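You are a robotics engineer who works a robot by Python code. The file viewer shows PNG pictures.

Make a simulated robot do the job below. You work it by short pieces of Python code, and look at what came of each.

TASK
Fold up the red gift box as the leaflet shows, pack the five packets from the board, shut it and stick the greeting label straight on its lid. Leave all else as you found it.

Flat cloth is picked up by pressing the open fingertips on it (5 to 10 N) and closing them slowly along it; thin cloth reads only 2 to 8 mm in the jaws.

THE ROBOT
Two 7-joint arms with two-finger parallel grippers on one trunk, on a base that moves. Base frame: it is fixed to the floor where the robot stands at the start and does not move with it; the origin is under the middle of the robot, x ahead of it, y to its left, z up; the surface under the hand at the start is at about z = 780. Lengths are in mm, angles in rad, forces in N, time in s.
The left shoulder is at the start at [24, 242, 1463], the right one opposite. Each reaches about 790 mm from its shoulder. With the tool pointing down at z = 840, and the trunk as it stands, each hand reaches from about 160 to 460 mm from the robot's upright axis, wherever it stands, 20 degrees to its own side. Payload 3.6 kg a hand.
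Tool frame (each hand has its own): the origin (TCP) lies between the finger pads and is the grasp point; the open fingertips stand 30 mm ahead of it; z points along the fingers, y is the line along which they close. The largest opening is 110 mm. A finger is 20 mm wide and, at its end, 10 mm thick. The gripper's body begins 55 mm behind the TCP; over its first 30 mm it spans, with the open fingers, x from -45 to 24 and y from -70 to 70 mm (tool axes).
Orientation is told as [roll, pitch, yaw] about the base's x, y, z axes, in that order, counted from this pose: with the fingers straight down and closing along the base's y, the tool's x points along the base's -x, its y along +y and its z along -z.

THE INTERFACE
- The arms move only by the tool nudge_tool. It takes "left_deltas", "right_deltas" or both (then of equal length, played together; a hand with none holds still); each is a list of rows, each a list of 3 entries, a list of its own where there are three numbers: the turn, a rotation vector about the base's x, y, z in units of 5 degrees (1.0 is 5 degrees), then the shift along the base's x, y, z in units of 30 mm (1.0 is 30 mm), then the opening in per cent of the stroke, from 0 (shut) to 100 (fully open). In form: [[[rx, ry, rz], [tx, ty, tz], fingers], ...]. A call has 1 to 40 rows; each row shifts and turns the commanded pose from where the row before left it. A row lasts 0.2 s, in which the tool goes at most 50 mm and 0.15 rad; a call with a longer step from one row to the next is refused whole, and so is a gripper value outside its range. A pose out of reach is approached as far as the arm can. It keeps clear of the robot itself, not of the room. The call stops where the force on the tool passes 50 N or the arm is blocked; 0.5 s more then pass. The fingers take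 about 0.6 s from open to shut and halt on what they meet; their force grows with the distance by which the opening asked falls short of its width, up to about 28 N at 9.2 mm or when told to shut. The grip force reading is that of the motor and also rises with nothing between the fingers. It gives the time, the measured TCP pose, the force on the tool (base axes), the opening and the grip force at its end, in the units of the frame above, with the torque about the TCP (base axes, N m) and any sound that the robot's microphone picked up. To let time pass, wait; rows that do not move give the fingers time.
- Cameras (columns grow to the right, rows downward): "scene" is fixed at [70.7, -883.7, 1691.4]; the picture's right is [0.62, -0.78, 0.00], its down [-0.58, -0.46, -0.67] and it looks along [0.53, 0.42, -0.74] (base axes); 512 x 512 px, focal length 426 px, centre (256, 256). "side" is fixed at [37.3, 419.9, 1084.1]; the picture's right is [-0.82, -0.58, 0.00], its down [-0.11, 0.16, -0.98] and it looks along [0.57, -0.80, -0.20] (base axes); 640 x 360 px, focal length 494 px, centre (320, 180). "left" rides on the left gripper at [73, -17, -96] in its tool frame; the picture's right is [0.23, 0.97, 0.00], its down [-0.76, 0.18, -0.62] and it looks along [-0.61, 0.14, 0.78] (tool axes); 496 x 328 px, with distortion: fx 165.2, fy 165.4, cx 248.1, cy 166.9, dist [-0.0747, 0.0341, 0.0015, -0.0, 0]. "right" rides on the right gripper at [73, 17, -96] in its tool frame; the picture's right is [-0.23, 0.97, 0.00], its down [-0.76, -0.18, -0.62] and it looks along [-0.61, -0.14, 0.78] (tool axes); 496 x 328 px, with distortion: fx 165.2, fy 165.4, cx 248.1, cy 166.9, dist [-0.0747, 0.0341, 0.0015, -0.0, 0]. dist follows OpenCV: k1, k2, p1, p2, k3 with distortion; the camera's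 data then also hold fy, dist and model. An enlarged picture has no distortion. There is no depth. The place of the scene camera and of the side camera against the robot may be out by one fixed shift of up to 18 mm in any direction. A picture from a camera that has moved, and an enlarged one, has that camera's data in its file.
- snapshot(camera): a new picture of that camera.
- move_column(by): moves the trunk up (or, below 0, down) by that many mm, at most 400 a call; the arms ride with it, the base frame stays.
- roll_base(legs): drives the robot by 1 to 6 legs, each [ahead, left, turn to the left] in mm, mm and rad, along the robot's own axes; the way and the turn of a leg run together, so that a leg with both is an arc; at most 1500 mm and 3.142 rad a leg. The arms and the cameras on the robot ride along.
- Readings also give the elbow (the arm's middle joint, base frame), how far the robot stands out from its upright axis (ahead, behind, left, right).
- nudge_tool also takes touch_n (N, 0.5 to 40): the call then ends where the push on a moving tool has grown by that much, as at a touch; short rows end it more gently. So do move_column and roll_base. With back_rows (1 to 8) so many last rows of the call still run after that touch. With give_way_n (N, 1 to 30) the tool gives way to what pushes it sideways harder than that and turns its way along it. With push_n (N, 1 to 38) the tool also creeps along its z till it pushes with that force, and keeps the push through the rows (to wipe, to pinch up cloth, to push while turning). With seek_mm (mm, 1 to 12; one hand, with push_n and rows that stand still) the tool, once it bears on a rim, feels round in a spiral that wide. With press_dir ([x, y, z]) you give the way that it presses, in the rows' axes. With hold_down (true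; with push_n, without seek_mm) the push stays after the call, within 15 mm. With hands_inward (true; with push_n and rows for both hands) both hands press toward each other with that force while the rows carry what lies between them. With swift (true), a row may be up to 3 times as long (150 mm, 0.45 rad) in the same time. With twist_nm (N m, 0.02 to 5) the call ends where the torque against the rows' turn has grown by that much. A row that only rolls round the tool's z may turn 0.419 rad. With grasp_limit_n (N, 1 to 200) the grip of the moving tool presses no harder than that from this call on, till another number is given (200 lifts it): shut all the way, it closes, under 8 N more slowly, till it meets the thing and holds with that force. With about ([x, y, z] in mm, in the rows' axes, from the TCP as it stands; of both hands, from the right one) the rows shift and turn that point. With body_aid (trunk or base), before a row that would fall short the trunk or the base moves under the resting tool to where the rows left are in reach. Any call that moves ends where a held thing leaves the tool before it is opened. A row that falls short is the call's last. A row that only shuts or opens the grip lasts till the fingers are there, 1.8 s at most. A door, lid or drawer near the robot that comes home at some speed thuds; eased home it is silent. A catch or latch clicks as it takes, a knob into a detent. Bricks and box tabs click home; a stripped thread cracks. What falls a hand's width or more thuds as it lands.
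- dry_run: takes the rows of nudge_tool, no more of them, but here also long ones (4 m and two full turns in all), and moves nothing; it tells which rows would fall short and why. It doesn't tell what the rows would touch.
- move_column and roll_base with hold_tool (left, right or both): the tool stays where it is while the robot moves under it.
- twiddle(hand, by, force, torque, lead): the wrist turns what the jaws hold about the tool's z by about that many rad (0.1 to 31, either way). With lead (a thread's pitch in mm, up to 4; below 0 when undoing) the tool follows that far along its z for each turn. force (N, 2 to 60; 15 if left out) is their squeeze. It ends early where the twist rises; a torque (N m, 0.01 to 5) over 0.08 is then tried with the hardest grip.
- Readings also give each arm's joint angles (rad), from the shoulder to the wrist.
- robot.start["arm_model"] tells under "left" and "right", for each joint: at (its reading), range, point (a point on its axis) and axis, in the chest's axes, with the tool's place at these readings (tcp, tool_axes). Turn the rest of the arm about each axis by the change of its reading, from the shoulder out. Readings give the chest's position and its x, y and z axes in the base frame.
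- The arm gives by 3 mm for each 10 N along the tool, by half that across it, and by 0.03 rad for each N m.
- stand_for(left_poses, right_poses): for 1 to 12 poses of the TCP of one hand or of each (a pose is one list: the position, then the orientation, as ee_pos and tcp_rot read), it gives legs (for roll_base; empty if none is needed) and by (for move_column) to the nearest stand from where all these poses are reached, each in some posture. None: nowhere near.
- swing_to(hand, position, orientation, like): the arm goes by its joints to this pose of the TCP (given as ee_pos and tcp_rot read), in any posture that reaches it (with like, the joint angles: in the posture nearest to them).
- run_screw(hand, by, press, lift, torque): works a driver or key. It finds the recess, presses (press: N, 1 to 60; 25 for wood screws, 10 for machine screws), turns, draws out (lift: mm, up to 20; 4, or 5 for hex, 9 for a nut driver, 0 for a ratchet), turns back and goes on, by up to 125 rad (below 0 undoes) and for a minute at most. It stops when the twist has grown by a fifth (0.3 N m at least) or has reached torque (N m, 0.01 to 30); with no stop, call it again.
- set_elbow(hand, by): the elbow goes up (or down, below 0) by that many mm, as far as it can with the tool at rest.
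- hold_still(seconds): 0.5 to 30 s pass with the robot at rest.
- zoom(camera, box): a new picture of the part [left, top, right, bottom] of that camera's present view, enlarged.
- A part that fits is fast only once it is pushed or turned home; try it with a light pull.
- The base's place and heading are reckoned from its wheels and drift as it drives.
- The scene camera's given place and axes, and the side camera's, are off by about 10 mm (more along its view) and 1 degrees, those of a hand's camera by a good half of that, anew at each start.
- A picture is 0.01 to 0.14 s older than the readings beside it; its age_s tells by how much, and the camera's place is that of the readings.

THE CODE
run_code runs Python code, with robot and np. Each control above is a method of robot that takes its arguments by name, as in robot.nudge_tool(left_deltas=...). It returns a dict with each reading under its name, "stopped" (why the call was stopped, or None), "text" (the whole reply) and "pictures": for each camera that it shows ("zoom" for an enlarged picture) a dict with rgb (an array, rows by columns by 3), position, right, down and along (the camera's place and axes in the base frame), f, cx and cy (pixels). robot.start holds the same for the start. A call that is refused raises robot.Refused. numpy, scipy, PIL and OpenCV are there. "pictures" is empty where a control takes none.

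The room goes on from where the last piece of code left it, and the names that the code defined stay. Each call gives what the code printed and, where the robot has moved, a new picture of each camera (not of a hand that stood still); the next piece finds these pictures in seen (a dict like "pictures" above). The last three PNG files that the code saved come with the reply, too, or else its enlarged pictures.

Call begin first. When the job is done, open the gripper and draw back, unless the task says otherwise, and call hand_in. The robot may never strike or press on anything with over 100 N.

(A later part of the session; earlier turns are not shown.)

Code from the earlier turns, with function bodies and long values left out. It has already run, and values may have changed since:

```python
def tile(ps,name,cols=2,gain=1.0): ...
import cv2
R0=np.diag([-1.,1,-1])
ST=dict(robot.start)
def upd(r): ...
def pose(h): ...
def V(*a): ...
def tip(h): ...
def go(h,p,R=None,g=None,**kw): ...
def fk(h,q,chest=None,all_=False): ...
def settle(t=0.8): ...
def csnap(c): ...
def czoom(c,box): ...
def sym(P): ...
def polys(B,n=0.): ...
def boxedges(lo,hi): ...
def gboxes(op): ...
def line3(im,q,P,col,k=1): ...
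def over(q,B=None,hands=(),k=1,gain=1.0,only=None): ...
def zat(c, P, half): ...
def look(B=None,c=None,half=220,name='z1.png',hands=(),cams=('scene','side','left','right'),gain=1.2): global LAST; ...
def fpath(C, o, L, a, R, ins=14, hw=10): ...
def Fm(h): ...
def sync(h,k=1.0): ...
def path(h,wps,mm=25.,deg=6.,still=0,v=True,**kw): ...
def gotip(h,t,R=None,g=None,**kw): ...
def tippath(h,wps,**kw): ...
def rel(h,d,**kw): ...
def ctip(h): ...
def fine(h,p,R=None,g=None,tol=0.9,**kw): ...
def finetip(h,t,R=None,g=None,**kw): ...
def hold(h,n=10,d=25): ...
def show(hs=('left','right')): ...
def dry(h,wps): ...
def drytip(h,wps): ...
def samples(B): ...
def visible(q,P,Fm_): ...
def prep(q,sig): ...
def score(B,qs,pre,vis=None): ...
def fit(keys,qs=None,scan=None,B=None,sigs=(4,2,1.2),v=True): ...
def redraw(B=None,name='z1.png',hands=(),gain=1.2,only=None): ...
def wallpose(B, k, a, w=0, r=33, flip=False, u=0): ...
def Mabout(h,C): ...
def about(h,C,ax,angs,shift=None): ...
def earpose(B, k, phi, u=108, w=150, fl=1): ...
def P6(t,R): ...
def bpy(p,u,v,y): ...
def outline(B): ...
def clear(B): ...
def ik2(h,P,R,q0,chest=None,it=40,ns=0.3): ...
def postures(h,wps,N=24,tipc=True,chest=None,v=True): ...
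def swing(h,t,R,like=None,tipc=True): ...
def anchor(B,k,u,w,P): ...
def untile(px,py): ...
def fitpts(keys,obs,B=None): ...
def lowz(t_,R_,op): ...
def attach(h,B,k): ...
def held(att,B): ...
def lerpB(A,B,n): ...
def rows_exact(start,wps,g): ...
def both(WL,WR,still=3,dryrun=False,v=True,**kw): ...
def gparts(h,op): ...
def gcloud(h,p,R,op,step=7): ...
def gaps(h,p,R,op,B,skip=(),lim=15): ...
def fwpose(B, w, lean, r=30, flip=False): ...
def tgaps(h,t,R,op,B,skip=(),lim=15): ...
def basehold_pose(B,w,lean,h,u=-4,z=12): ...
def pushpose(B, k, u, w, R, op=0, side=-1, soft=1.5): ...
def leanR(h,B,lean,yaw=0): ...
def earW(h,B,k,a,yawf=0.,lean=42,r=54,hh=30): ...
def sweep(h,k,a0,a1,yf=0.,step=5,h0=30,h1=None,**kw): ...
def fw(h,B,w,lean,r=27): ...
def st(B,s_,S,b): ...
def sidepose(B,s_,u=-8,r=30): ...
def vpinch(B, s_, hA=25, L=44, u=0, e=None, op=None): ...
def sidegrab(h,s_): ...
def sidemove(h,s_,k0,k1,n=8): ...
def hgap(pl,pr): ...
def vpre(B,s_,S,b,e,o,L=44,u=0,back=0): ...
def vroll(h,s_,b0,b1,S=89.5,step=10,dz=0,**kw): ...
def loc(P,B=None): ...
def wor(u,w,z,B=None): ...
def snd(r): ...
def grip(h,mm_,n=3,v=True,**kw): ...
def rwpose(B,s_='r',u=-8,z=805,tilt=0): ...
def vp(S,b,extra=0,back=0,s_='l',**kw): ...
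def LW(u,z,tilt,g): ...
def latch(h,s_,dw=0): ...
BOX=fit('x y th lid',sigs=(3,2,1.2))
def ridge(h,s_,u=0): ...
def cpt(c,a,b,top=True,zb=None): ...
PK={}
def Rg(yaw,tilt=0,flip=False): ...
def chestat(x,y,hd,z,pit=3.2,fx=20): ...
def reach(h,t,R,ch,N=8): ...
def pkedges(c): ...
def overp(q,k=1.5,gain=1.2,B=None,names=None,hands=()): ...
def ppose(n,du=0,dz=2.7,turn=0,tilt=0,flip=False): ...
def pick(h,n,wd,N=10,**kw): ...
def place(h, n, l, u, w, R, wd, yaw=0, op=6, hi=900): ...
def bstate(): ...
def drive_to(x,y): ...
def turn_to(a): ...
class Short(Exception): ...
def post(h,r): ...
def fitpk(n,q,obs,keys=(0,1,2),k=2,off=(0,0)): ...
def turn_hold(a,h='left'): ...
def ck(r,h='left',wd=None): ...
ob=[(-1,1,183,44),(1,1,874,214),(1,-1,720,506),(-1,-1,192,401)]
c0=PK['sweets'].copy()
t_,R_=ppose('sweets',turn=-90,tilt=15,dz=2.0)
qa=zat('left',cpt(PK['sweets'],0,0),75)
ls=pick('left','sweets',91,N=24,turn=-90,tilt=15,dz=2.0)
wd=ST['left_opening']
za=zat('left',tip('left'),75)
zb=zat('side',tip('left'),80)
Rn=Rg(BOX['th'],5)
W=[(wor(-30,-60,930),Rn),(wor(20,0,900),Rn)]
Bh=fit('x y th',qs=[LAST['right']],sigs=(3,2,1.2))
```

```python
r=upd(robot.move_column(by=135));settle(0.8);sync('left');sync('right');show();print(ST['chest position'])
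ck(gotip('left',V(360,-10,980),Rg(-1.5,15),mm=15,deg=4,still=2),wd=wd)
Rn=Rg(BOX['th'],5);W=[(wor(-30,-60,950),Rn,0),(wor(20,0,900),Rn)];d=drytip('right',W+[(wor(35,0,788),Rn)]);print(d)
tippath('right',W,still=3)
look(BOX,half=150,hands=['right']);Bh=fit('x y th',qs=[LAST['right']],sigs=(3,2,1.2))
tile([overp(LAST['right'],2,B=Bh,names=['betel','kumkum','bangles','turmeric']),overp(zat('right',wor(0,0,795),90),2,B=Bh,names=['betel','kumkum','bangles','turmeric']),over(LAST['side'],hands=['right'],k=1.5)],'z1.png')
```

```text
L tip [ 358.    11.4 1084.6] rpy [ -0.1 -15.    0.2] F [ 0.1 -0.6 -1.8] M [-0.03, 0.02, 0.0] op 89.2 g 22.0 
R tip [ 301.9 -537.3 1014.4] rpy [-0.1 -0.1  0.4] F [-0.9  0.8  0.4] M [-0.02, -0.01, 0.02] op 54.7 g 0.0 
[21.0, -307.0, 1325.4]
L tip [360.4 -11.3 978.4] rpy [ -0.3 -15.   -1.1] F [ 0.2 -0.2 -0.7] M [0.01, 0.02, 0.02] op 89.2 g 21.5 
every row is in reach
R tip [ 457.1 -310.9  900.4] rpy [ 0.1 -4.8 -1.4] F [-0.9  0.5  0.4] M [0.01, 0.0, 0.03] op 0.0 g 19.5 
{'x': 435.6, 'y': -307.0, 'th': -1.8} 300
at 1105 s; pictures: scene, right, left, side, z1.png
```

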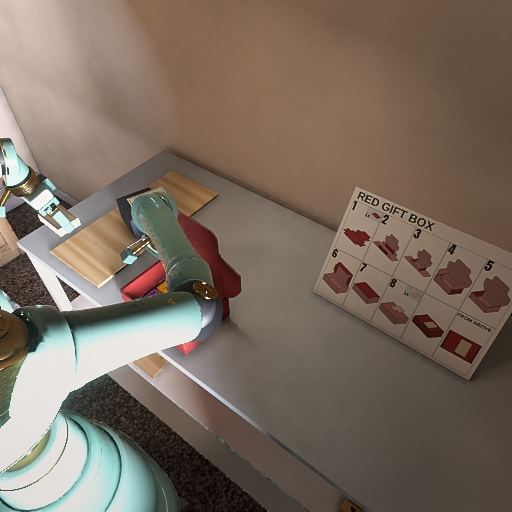

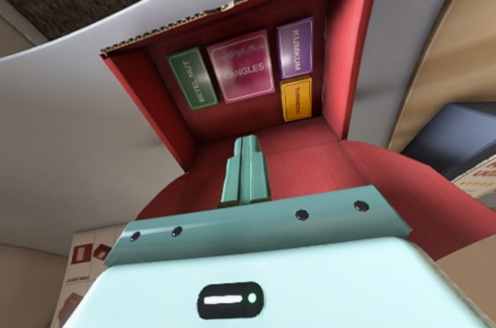

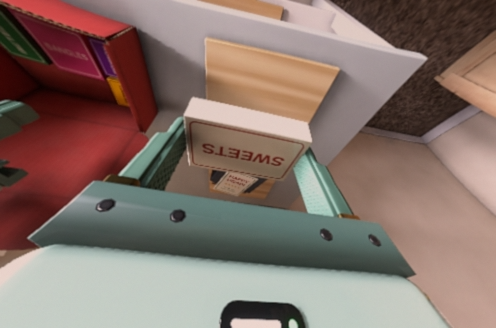

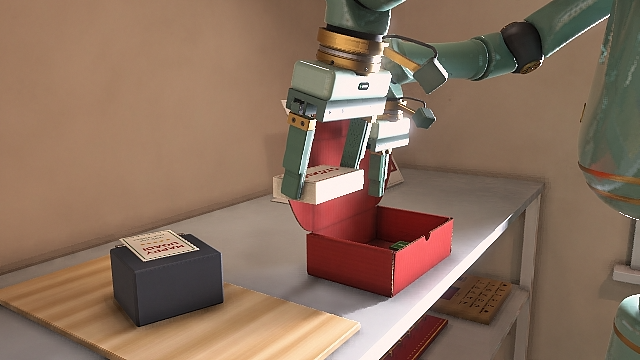

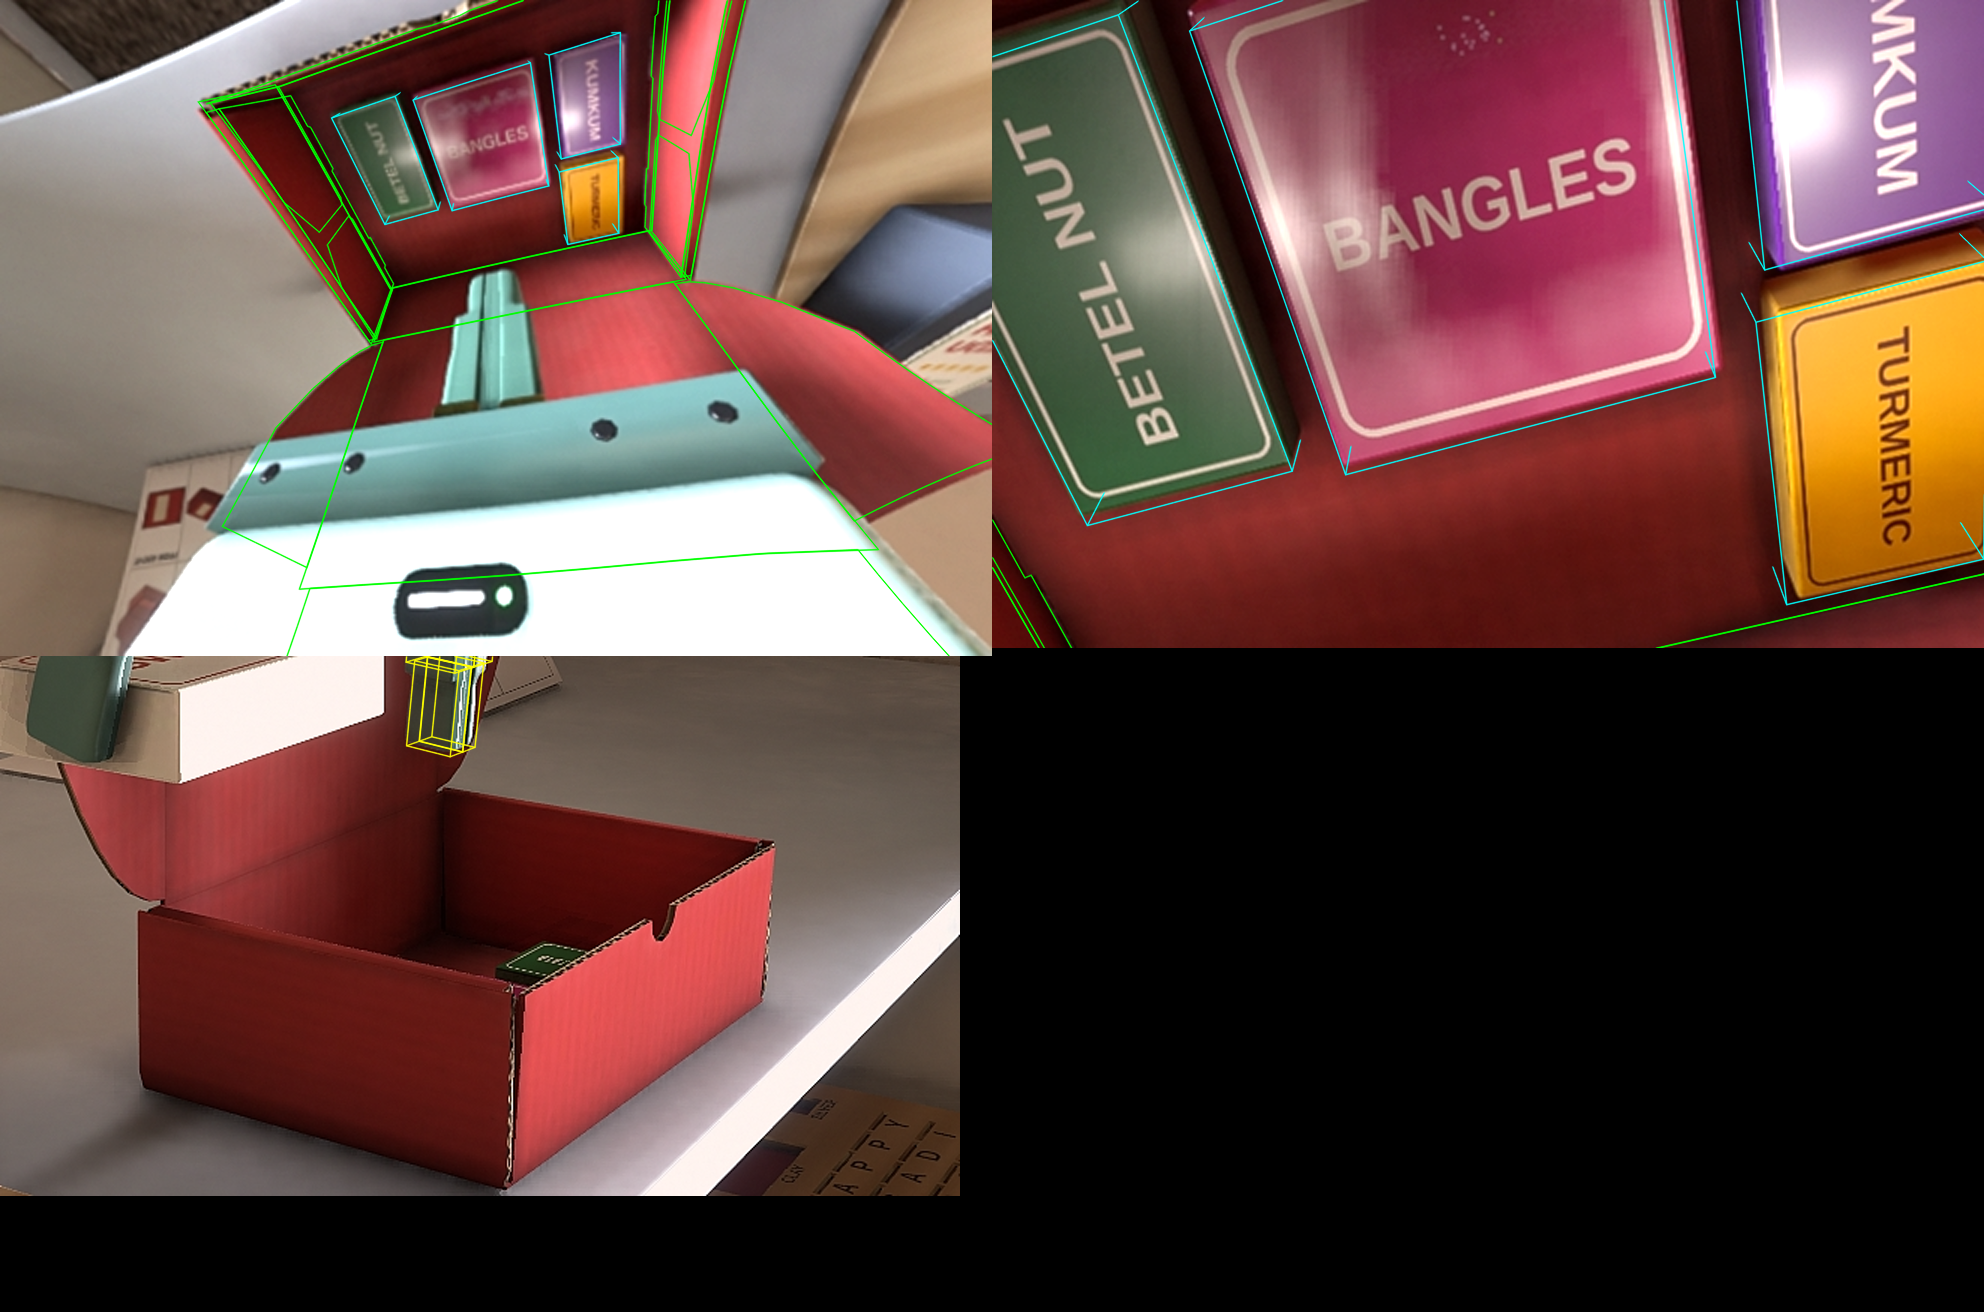

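```python
BOX.update(x=435.6,y=-307.0,th=-1.7);Rn=Rg(BOX['th'],6)
print(loc(cpt(PK['bangles'],0,0)))
finetip('right',wor(29,1.5,815),Rn);ck(gotip('right',wor(29,1.5,789),Rn,touch_n=2.5,mm=4,still=2),'right')
gotip('right',wor(20,1.5,789),Rn,mm=2,still=3)
gotip('right',wor(25,1.5,792),Rn,mm=3,v=False);gotip('right',wor(20,0,900),Rn,still=2,v=False)
PK['bangles'][0]-=6.5
za=zat('right',wor(0,0,795),90)
tippath('right',[(wor(-40,-80,950),Rn),(V(320,-560,960),R0)],v=False)
Rp=Rg(BOX['th'],15)
for P in (wor(-30,100,940),wor(0,-33,920)): ck(gotip('left',P,Rp,mm=18,v=False),wd=wd)
finetip('left',wor(30,-33,872),Rp);show('left')
look(BOX,half=150,cams=('scene','side','left'));Bh=fit('x y th',qs=[LAST['left']],sigs=(3,2,1.2))
tile([overp(za,2,names=['betel','kumkum','bangles','turmeric']),overp(LAST['left'],2,B=Bh,names=['betel','kumkum','bangles','turmeric']),over(LAST['side'],hands=['left'],k=1.3),over(LAST['scene'],hands=['left'],k=1.3)],'z1.png')
```

```text
[-17.1   1.2 796.7]
R tip [ 464.3 -306.1  790.1] rpy [ 0.1 -6.1 -1.4] F [ 0.5  0.3 -0.2] M [0.03, 0.04, 0.01] op 0.0 g 19.6 
R tip [ 456.  -306.6  789. ] rpy [ 0.1 -6.1 -1.4] F [-0.3 -0.2  0.1] M [0.02, 0.0, 0.01] op 0.0 g 19.5 
SHORT ['left hand out of reach, approached as far as the arm can: row 6 (row 6: joint 1, 2 at its end (1 is at the shoulder); short by 15.0 mm and 0.0 rad)']
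L tip [378.7 -94.1 963.9] rpy [ -0.3 -15.   -1. ] F [-0.5  0.3 -0.8] M [-0.01, -0.01, 0.01] op 89.2 g 22.4 
Traceback (most recent call last):
  File "code19", line 24, in gotip
    return go(h,np.array(t,float)-30*R[:,2],R,g,**kw)
  File "code6", line 48, in go
    def go(h,p,R=None,g=None,**kw): return path(h,[(p,R,g)],**kw)
                                           ~~~~^^^^^^^^^^^^^^^^^^
  File "code19", line 19, in path
    r=run_rows(h,rows,**kw);CMD[h]=(np.array(wps[-1][0],float),wps[-1][1]);post(h,r)
                                                                           ~~~~^^^^^
  File "code131", line 5, in post
    if any(h+' hand' in l and ('reach' in l or 'short' in l) for l in r['text'].split('\n')): show(h);raise Short(h)
                                                                                                      ^^^^^^^^^^^^^^
Short: left
at 1120 s; pictures: scene, right, left, side, 1468_zoom.png
```

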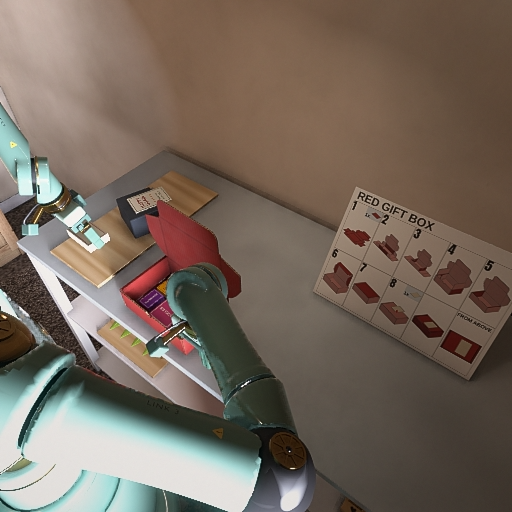

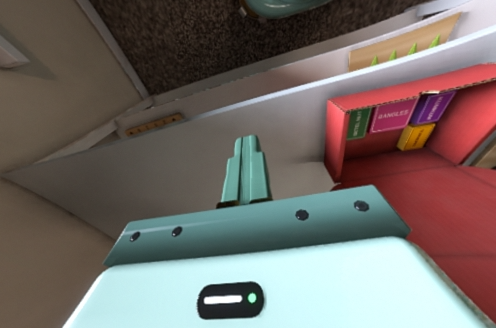

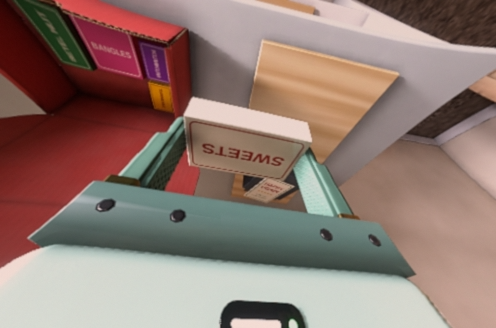

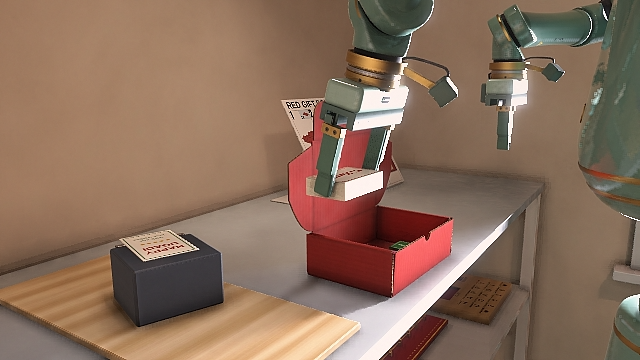

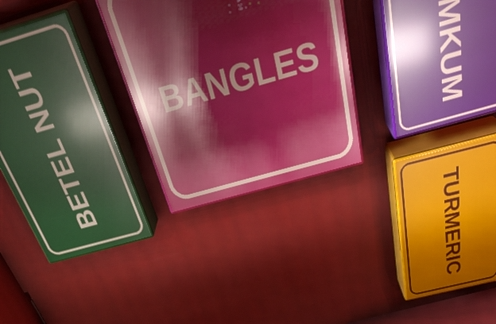

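```python
print(ST['left_joint angles'],ST['left_elbow'])
sols=postures('left',[(tip('left'),Rp),(wor(0,-33,920),Rp),(wor(45,-33,788),Rp)])
r=upd(robot.set_elbow(hand='left',by=-330));print(r['stopped']);settle(0.5);sync('left');print(ST['left_joint angles'],ST['left_elbow']);show('left')
print(drytip('left',[(wor(-30,100,940),Rp),(wor(0,-33,920),Rp),(wor(45,-33,872),Rp),(wor(45,-33,788),Rp)]))
```

```text
[-1.169, 2.55, 0.538, 2.218, 1.131, -0.904, 2.091] [297.4, 95.1, 1396.1]
0.29 [0.57, 0.83, -0.91, 2.22, 1.37, -2.0, 1.69] -> [0.84, -0.11, -1.4, 0.84, 0.93, -1.3, 1.43] err 0.0 elbow [ 168.5  150.1 1137.6] 1113
0.28 [1.04, 0.95, -1.46, 2.22, 1.34, -1.68, 1.78] -> [0.89, -0.1, -1.5, 0.84, 1.01, -1.27, 1.47] err 0.001 elbow [ 211.7  172.6 1215. ] 1121
0.23 [1.53, 0.9, -2.03, 2.22, -2.63, 1.37, -2.05] -> [1.13, -0.15, -2.06, 0.84, -2.29, 1.01, -2.1] err 0.0 elbow [ 251.6  163.5 1292. ] 1169
0.22 [0.09, -0.14, -0.02, 2.22, 0.95, -2.64, 0.99] -> [0.73, -0.14, -1.14, 0.84, 0.74, -1.37, 1.33] err 0.0 elbow [  80.1 -109.4 1017.8] 1018
-4.38 [0.09, -0.15, -0.01, 2.22, 1.89, 2.63, 1.93] -> [0.44, -0.4, -0.08, 0.87, 2.22, 1.34, 3.0] err 0.438 elbow [  80.1 -113.3 1018.4] 1018
None
[-1.168, 2.55, 0.538, 2.218, 1.131, -0.904, 2.091] [297.4, 95.1, 1396.1]
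L tip [378.8 -94.1 963.9] rpy [ -0.2 -15.   -1. ] F [-0.6 -0.3 -0.4] M [0.04, 0.02, -0.01] op 89.2 g 22.0 
left hand would fall short: row 1, 2, 3, 4 (row 1: joint 1, 2 at its end (1 is at the shoulder); short by 118.0 mm and 0.0 rad; another posture of the arm reaches the last pose; with body_aid the robot looks for a place from which the rows are in reach)
at 1121 s; pictures: scene, side
```

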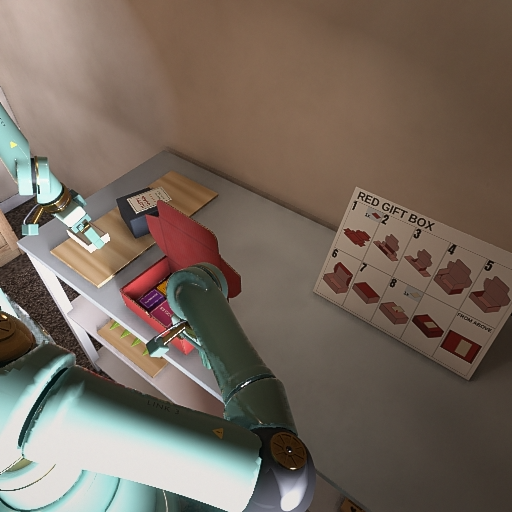

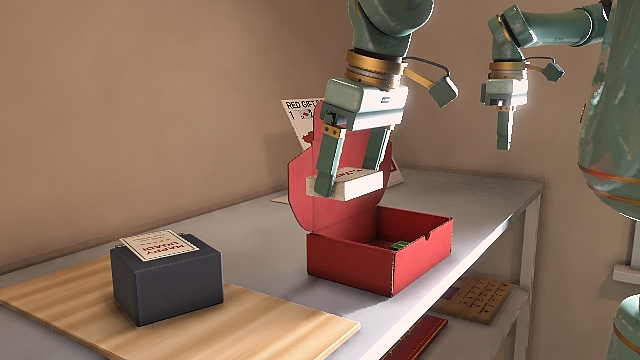

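```python
ck(gotip('left',V(350,110,1000),Rp,mm=18),wd=wd);print(ST['left_joint angles'],ST['left_elbow'])
r=upd(robot.set_elbow(hand='left',by=-250));settle(0.5);sync('left');print(ST['left_joint angles'],ST['left_elbow'])
tt=V(350,60,1000);sols=postures('left',[(tt,Rp),(wor(0,-33,920),Rp),(wor(45,-33,788),Rp)])
def swingpath(h,q1):
    q0=np.array(ST[h+'_joint angles']);o=[]
    for a in np.linspace(0,1,7):
        p,R,pts,_=fk(h,q0+(np.array(q1)-q0)*a,None,True);o.append((np.round(p+30*R[:,2]).tolist(),round(np.degrees(np.arccos(-R[2,2]))),pts[3].round().tolist()))
    return o
for s in sols[:2]: print(s[1].round(2),swingpath('left',s[1]))
```

```text
L tip [351.8 110.4 999.9] rpy [  0.1 -15.2  -1.8] F [-0.8  0.1 -0.4] M [-0.02, 0.01, -0.01] op 89.2 g 21.8 
[-0.489, 2.075, -0.199, 2.182, 1.316, -0.595, 1.14] [138.7, 210.6, 1437.9]
[0.325, 1.6, -0.709, 2.182, 1.473, -1.162, 1.005] [61.8, 246.1, 1321.3]
0.23 [-0.08, 1.18, -0.09, 2.28, 1.5, -1.74, 1.19] -> [0.84, -0.11, -1.4, 0.84, 0.93, -1.3, 1.43] err 0.0 elbow [  52.   221.6 1200.5] 1113
0.22 [0.32, 1.45, -0.65, 2.28, 1.44, -1.41, 1.22] -> [0.84, -0.11, -1.4, 0.84, 0.94, -1.3, 1.43] err 0.001 elbow [  76.6  242.2 1278.6] 1113
0.21 [0.85, 1.49, -1.2, 2.28, -2.46, 1.33, -2.66] -> [1.13, -0.15, -2.06, 0.84, -2.29, 1.01, -2.1] err 0.0 elbow [  84.   243.5 1296.6] 1169
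-4.39 [0.01, 0.43, 0.27, 2.28, 2.54, 2.7, 2.06] -> [0.44, -0.4, -0.08, 0.87, 2.22, 1.34, 3.0] err 0.439 elbow [  57.5   71.9 1044.5] 1019
-22.05 [-0.67, 1.94, 0.12, 2.28, 1.3, -0.9, 1.34] -> [-1.15, 2.57, 0.77, 1.76, 1.06, -0.97, 2.5] err 2.205 elbow [ 136.3  225.2 1392.8] 1393
[-0.1  1.2 -0.1  2.3  1.5 -1.7  1.2] [([351.0, 109.0, 999.0], 15, [63.0, 247.0, 1322.0]), ([354.0, 91.0, 997.0], 15, [69.0, 246.0, 1302.0]), ([356.0, 76.0, 997.0], 15, [71.0, 243.0, 1281.0]), ([357.0, 65.0, 997.0], 15, [71.0, 239.0, 1260.0]), ([356.0, 59.0, 998.0], 15, [67.0, 235.0, 1239.0]), ([354.0, 57.0, 999.0], 15, [61.0, 229.0, 1219.0]), ([350.0, 60.0, 1000.0], 15, [52.0, 222.0, 1201.0])]
[ 0.3  1.4 -0.7  2.3  1.4 -1.4  1.2] [([351.0, 109.0, 999.0], 15, [63.0, 247.0, 1322.0]), ([351.0, 101.0, 999.0], 15, [65.0, 247.0, 1315.0]), ([350.0, 92.0, 998.0], 15, [68.0, 246.0, 1308.0]), ([350.0, 83.0, 998.0], 15, [70.0, 245.0, 1300.0]), ([350.0, 75.0, 998.0], 15, [72.0, 245.0, 1293.0]), ([350.0, 68.0, 999.0], 15, [74.0, 243.0, 1286.0]), ([350.0, 60.0, 1000.0], 15, [77.0, 242.0, 1279.0])]
at 1126 s; pictures: scene, left, side
```

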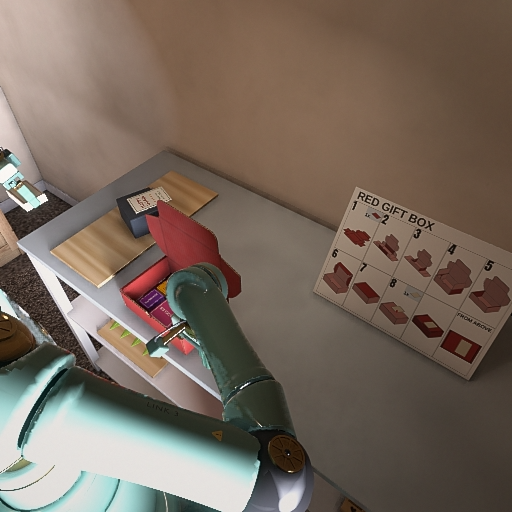

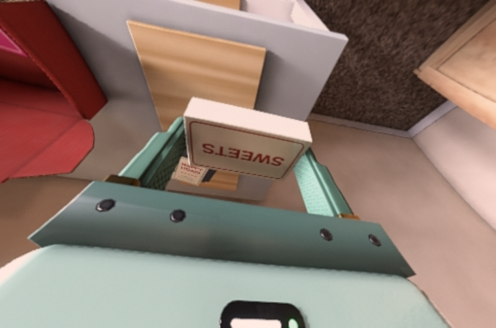

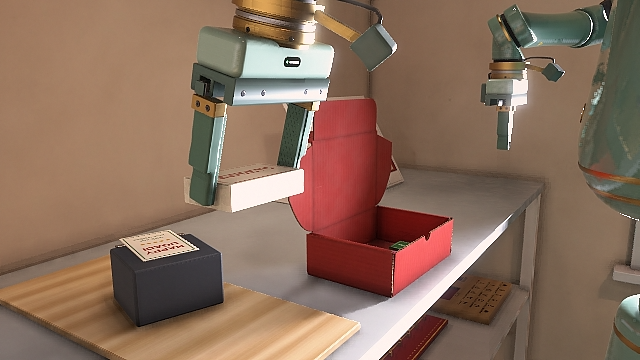

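```python
swing('left',V(355,20,990),Rp,like=[0.3,1.15,-0.55,2.28,1.45,-1.7,1.3])
W=[(wor(-30,100,940),Rp),(wor(0,-33,920),Rp),(wor(45,-33,872),Rp),(wor(45,-33,788),Rp)];d=drytip('left',W);print(d);assert 'every' in d
for P in (wor(-30,100,940),wor(0,-33,920)): ck(gotip('left',P,Rp,mm=18,v=False),wd=wd)
finetip('left',wor(30,-33,872),Rp);show('left')
look(BOX,half=150,cams=('scene','side','left'));Bh=fit('x y th',qs=[LAST['left']],sigs=(3,2,1.2))
tile([overp(za,2,names=['betel','kumkum','bangles','turmeric']),overp(LAST['left'],2,B=Bh,names=['betel','kumkum','bangles','turmeric']),over(LAST['side'],hands=['left'],k=1.3),over(LAST['scene'],hands=['left'],k=1.3)],'z1.png')
```

```text
L tip [354.1  20.3 990.1] rpy [ -0.1 -15.   -1.7] F [ 0.3 -0.4 -0.6] M [-0.05, -0.02, 0.0] op 89.2 g 22.3 
[0.3, 1.237, -0.583, 2.3, 1.424, -1.656, 1.353] [90.2, 224.3, 1219.6]
every row is in reach
L tip [ 464.3 -340.8  871.3] rpy [ -0.1 -14.8  -1.3] F [ 0.  -0.9 -1.3] M [-0.01, 0.0, -0.03] op 89.2 g 21.7 
{'x': 435.4, 'y': -305.2, 'th': -2.4} 154
at 1138 s; pictures: scene, left, side, z1.png
```

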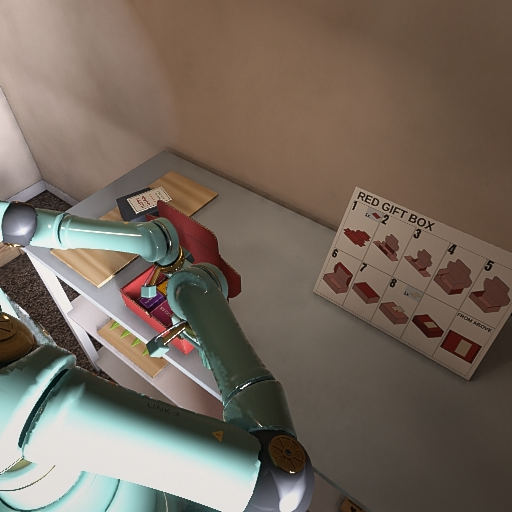

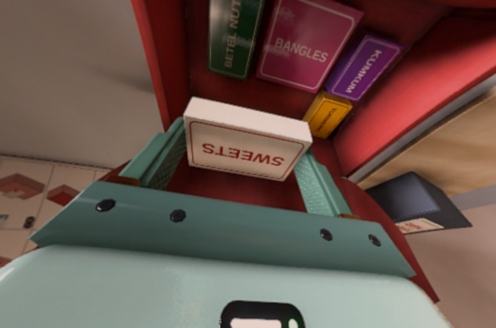

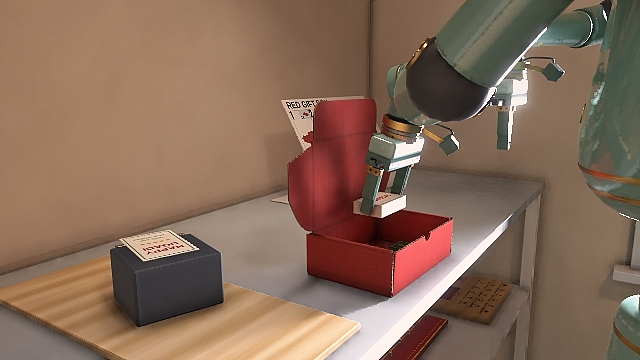

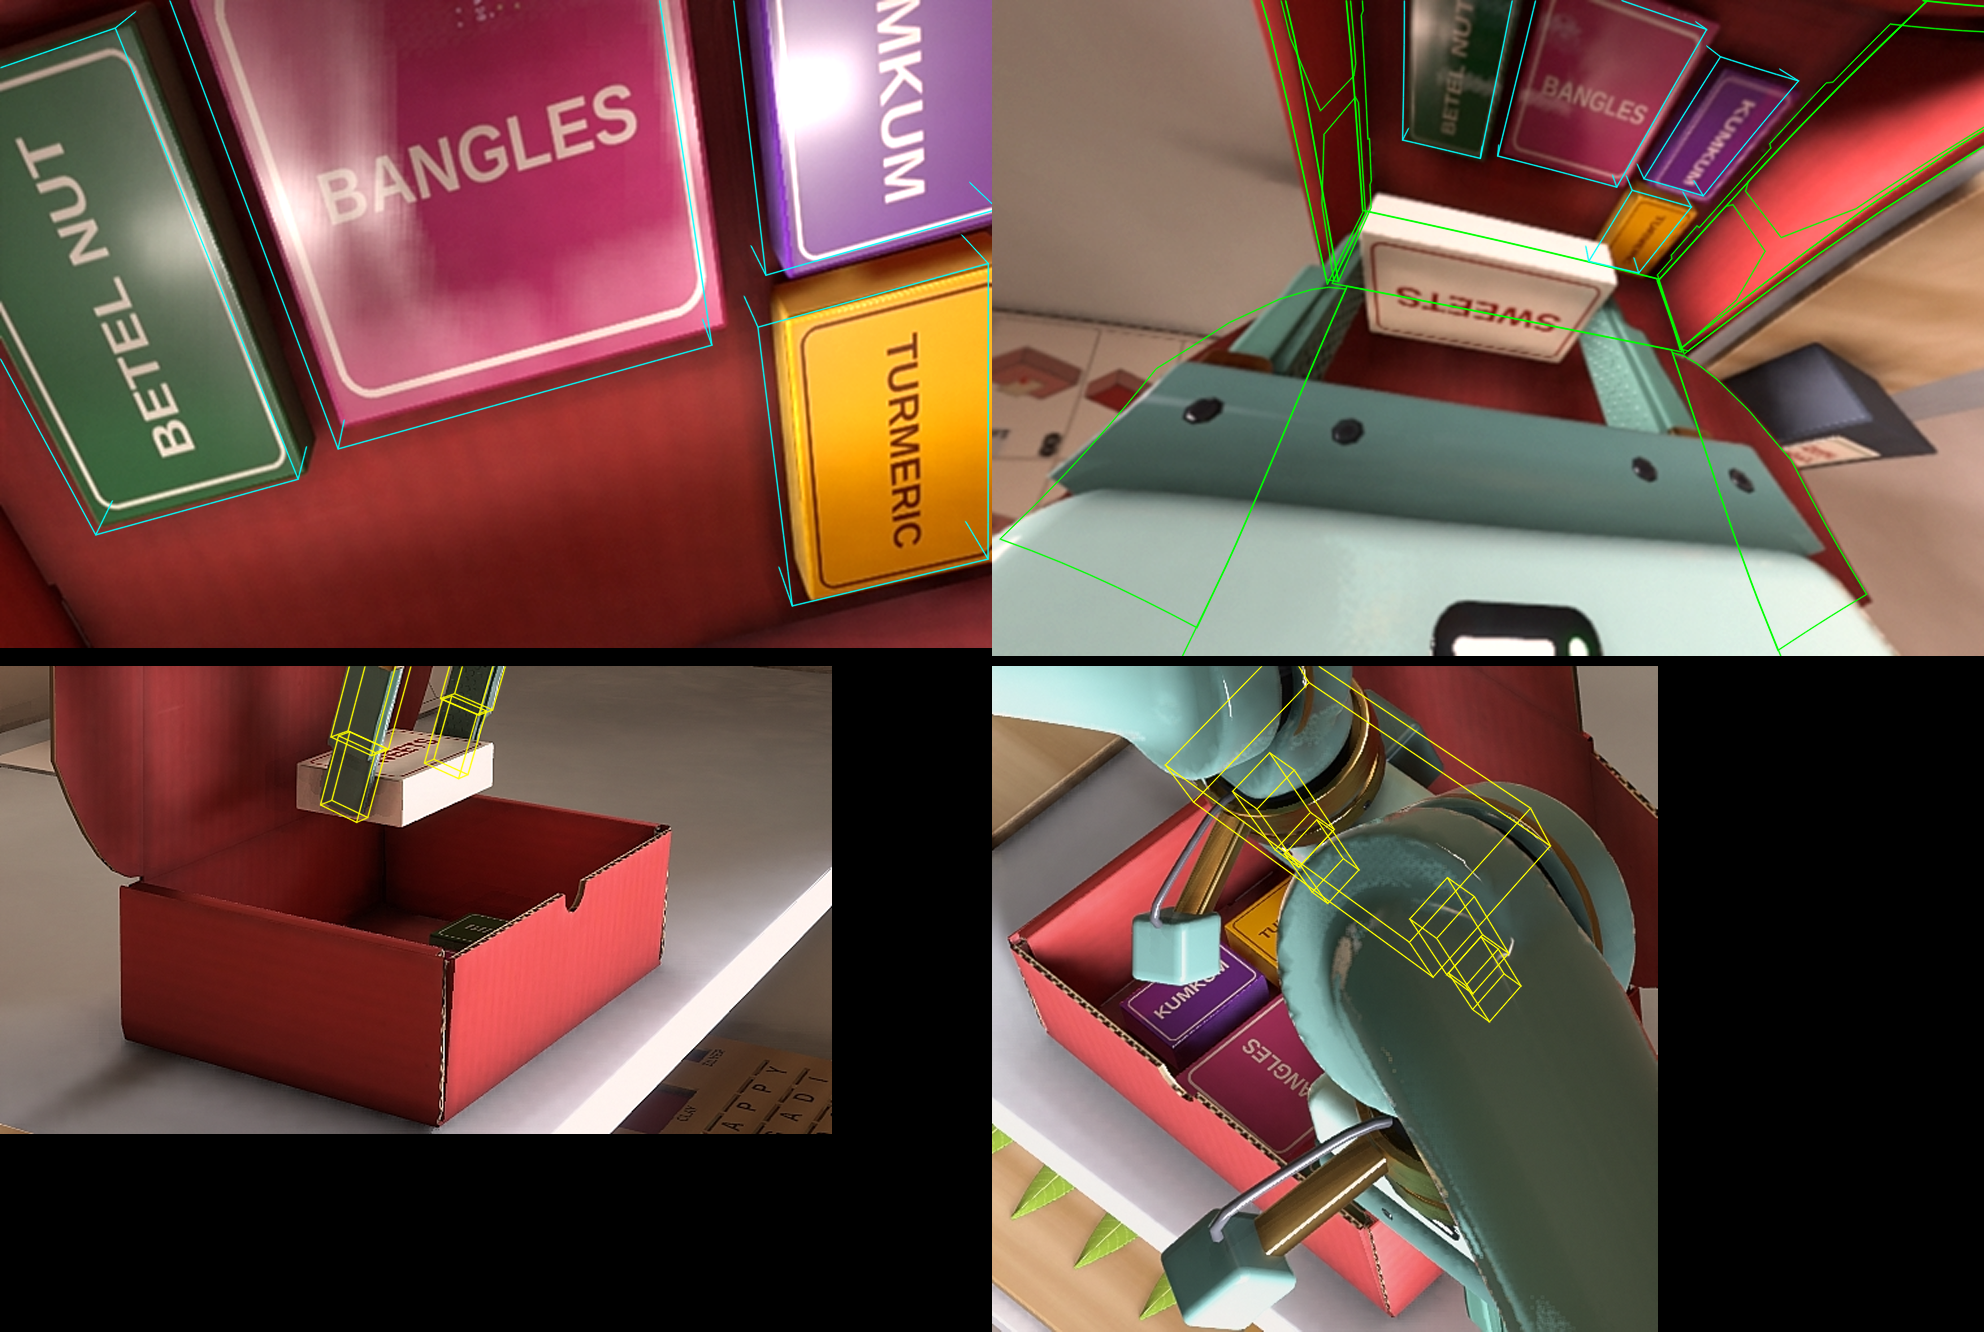

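```python
print(loc(cpt(PK['betel'],1,0)),loc(cpt(PK['bangles'],1,0)))
T=lambda u,z: wor(u,-29,z)-Rp@ls
ck(go('left',T(40,830),Rp,mm=10,touch_n=3,v=False),wd=wd)
fine('left',T(44.5,804),Rp,mm=5,touch_n=3);show('left')
zb=zat('left',tip('left'),85)
r=go('left',T(44.5,780.5),Rp,touch_n=3,mm=2.5)
p,Rr=pose('left');b=p+Rr@ls;print(loc(b))
tile([over(zb,k=2,gain=1.4),over(zat('left',tip('left'),85),k=2,gain=1.4),over(zat('side',wor(40,-30,810),90),k=1.5,gain=1.4)],'z1.png')
```

```text
[ 14.2 -63.  798. ] [ 11.1   1.2 796.7]
L tip [ 477.3 -336.7  807.9] rpy [ -0.1 -14.8  -1.7] F [-0.8  0.5 -0.7] M [0.03, 0.02, 0.01] op 89.2 g 21.6 
L tip [ 477.6 -336.4  803.7] rpy [ -0.1 -14.8  -1.7] F [ 0.  -0.1 -0.4] M [-0.01, 0.01, 0.01] op 89.2 g 21.7 STOP: stopped in row 4 (left hand): the force on the tool changed by as much
[ 44.2 -28.1 799.4]
at 1145 s; pictures: scene, left, side, z1.png
```

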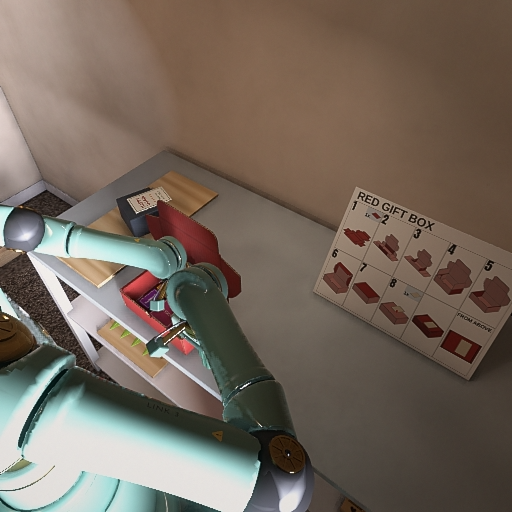

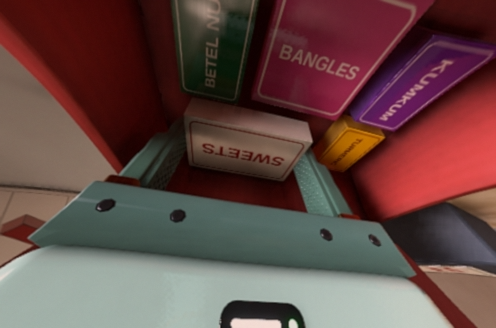

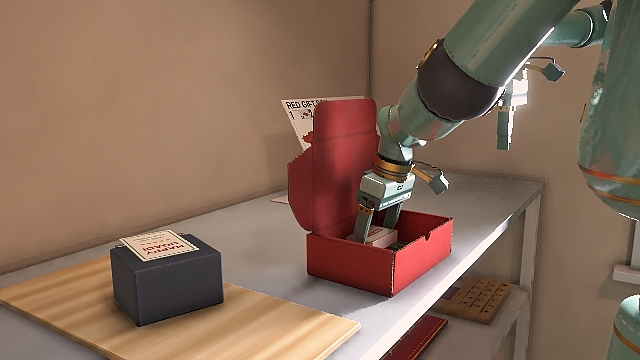

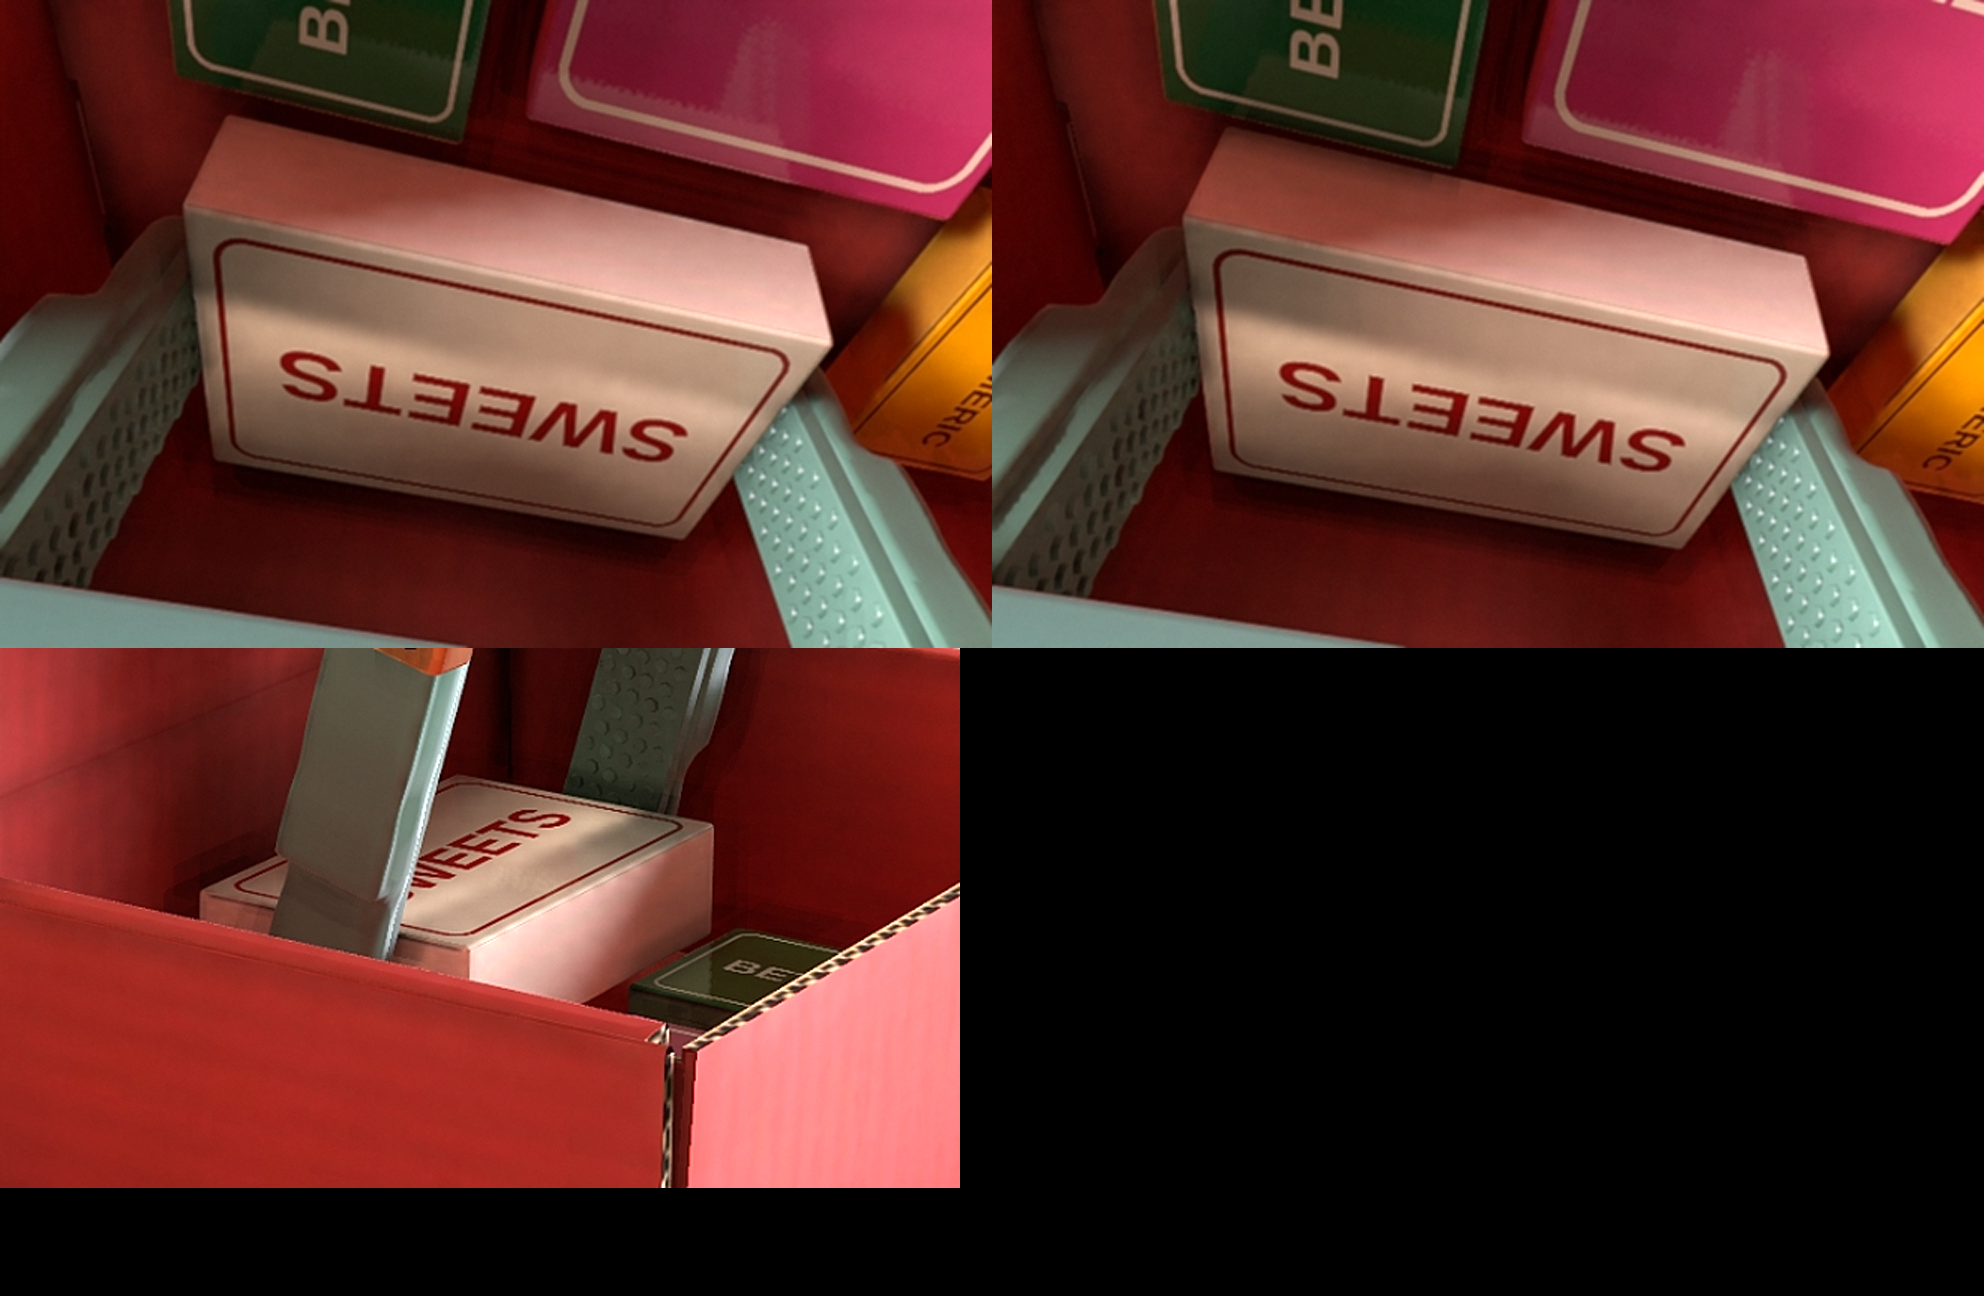

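```python
go('left',T(46.6,802),Rp,mm=2,still=3)
r=go('left',T(46.6,780.5),Rp,touch_n=3,mm=2.5)
p,Rr=pose('left');b=p+Rr@ls;print(loc(b))
if b[2]<787:
    grip('left',96,n=4)
    PK['sweets'][:3]=[b[0],b[1],BOX['th']+90];PK['sweets'][5]+=783.3-PK['sweets'][6];PK['sweets'][6]=783.3
    rel('left',[-2,0,28],mm=8,v=False);gotip('left',wor(10,-20,900),Rp,v=False);gotip('left',wor(-10,10,930),Rg(BOX['th'],5),100,still=3)
tile([over(csnap('left'),k=2,gain=1.4),over(zat('left',wor(0,0,790),135),k=2,gain=1.4)],'z1.png')
```

```text
L tip [ 478.5 -336.9  807.9] rpy [  0.3 -15.2  -1.3] F [ 0.2 -0.1 -0.6] M [0.02, 0.01, 0.0] op 89.2 g 22.2 
L tip [ 480.7 -336.9  789.3] rpy [  0.3 -15.2  -1.3] F [-0.8  0.1 -1.1] M [0.04, -0.01, -0.01] op 89.2 g 21.1 STOP: stopped in row 9 (left hand): the force on the tool changed by as much
[ 47.2 -28.5 785. ]
L tip [ 478.  -337.1  789.1] rpy [  0.2 -15.2  -1.9] F [-0.1  0.2 -0.6] M [0.0, 0.0, 0.01] op 96.5 g 0.1 
L tip [ 424.7 -296.7  929.9] rpy [-0.2 -5.3 -1.8] F [-0.9 -0.1  0.2] M [0.02, 0.0, -0.01] op 110.2 g 0.1
at 1153 s; pictures: scene, left, side, z1.png
```

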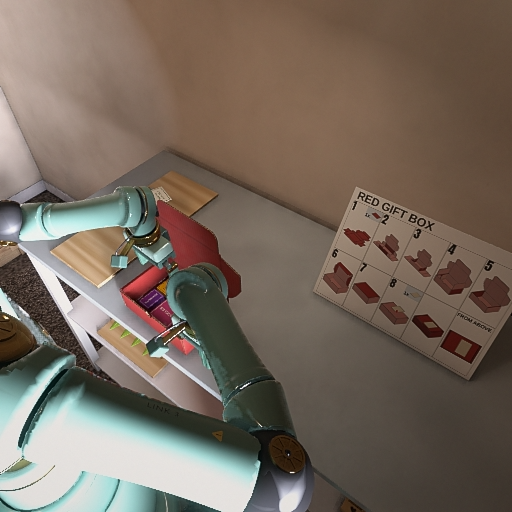

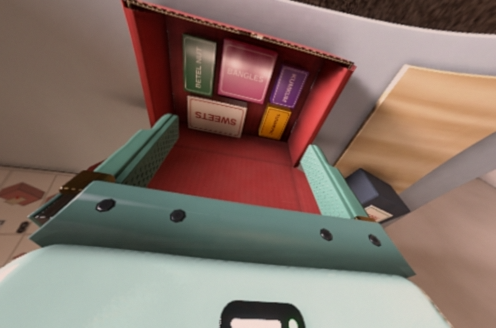

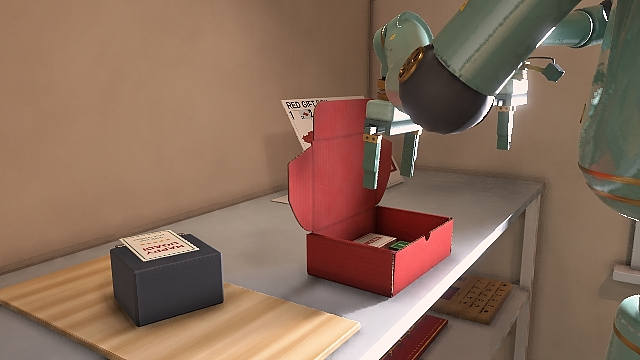

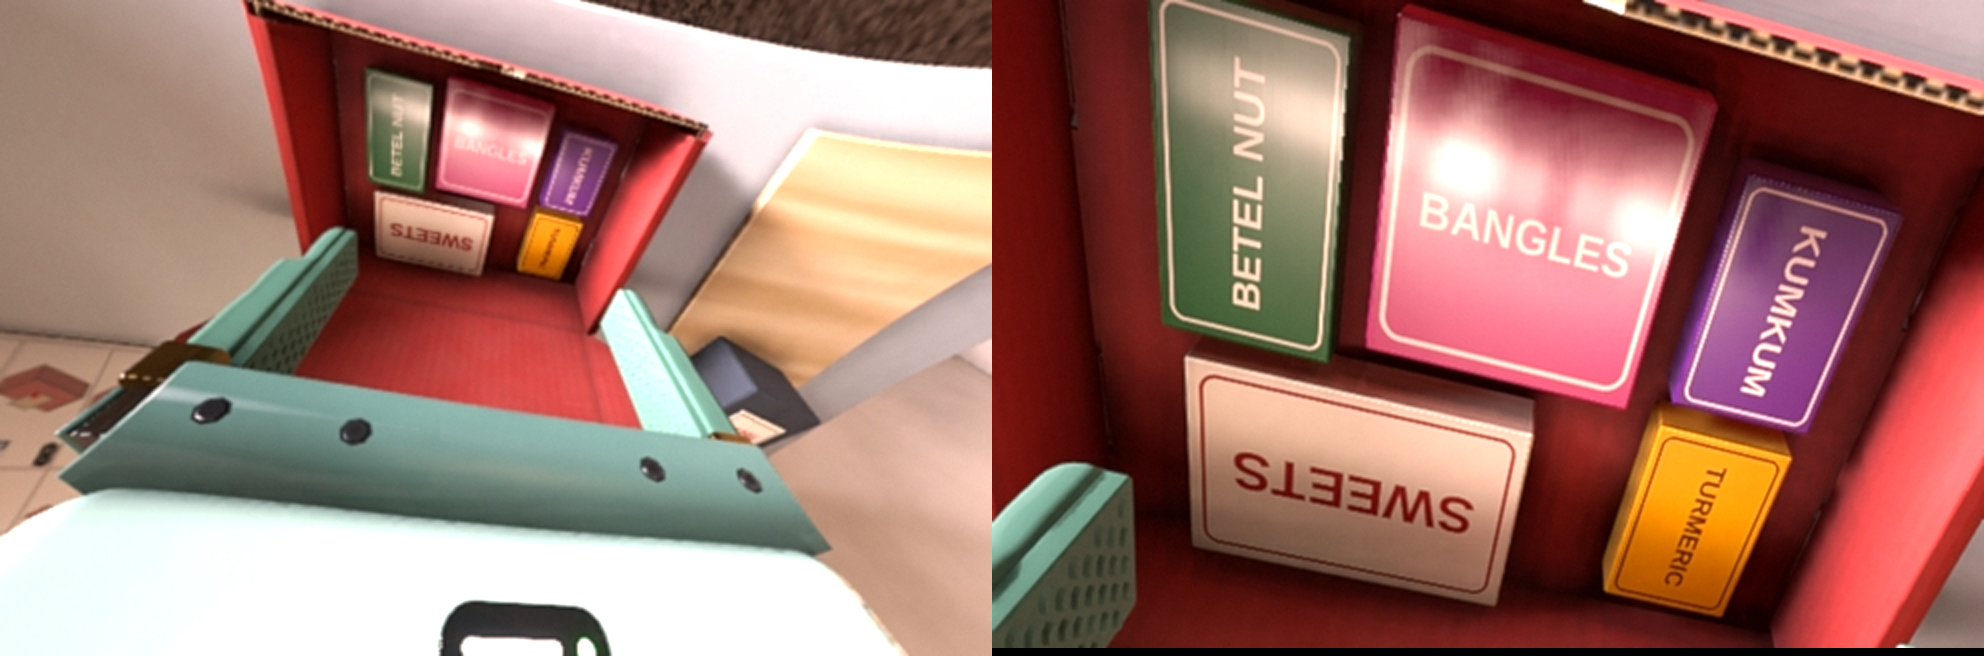

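```python
zs=[czoom('scene',[cx-hw,cy-hw,cx+hw,cy+hw]) for cx,cy,hw in((352,282,43),(412,316,43),(460,347,43))]
tile([cv2.resize(z['rgb'],None,fx=1.6,fy=1.6,interpolation=cv2.INTER_CUBIC) for z in zs],'z1.png',gain=1.5)
```

```text
at 1153 s; pictures: z1.png
```

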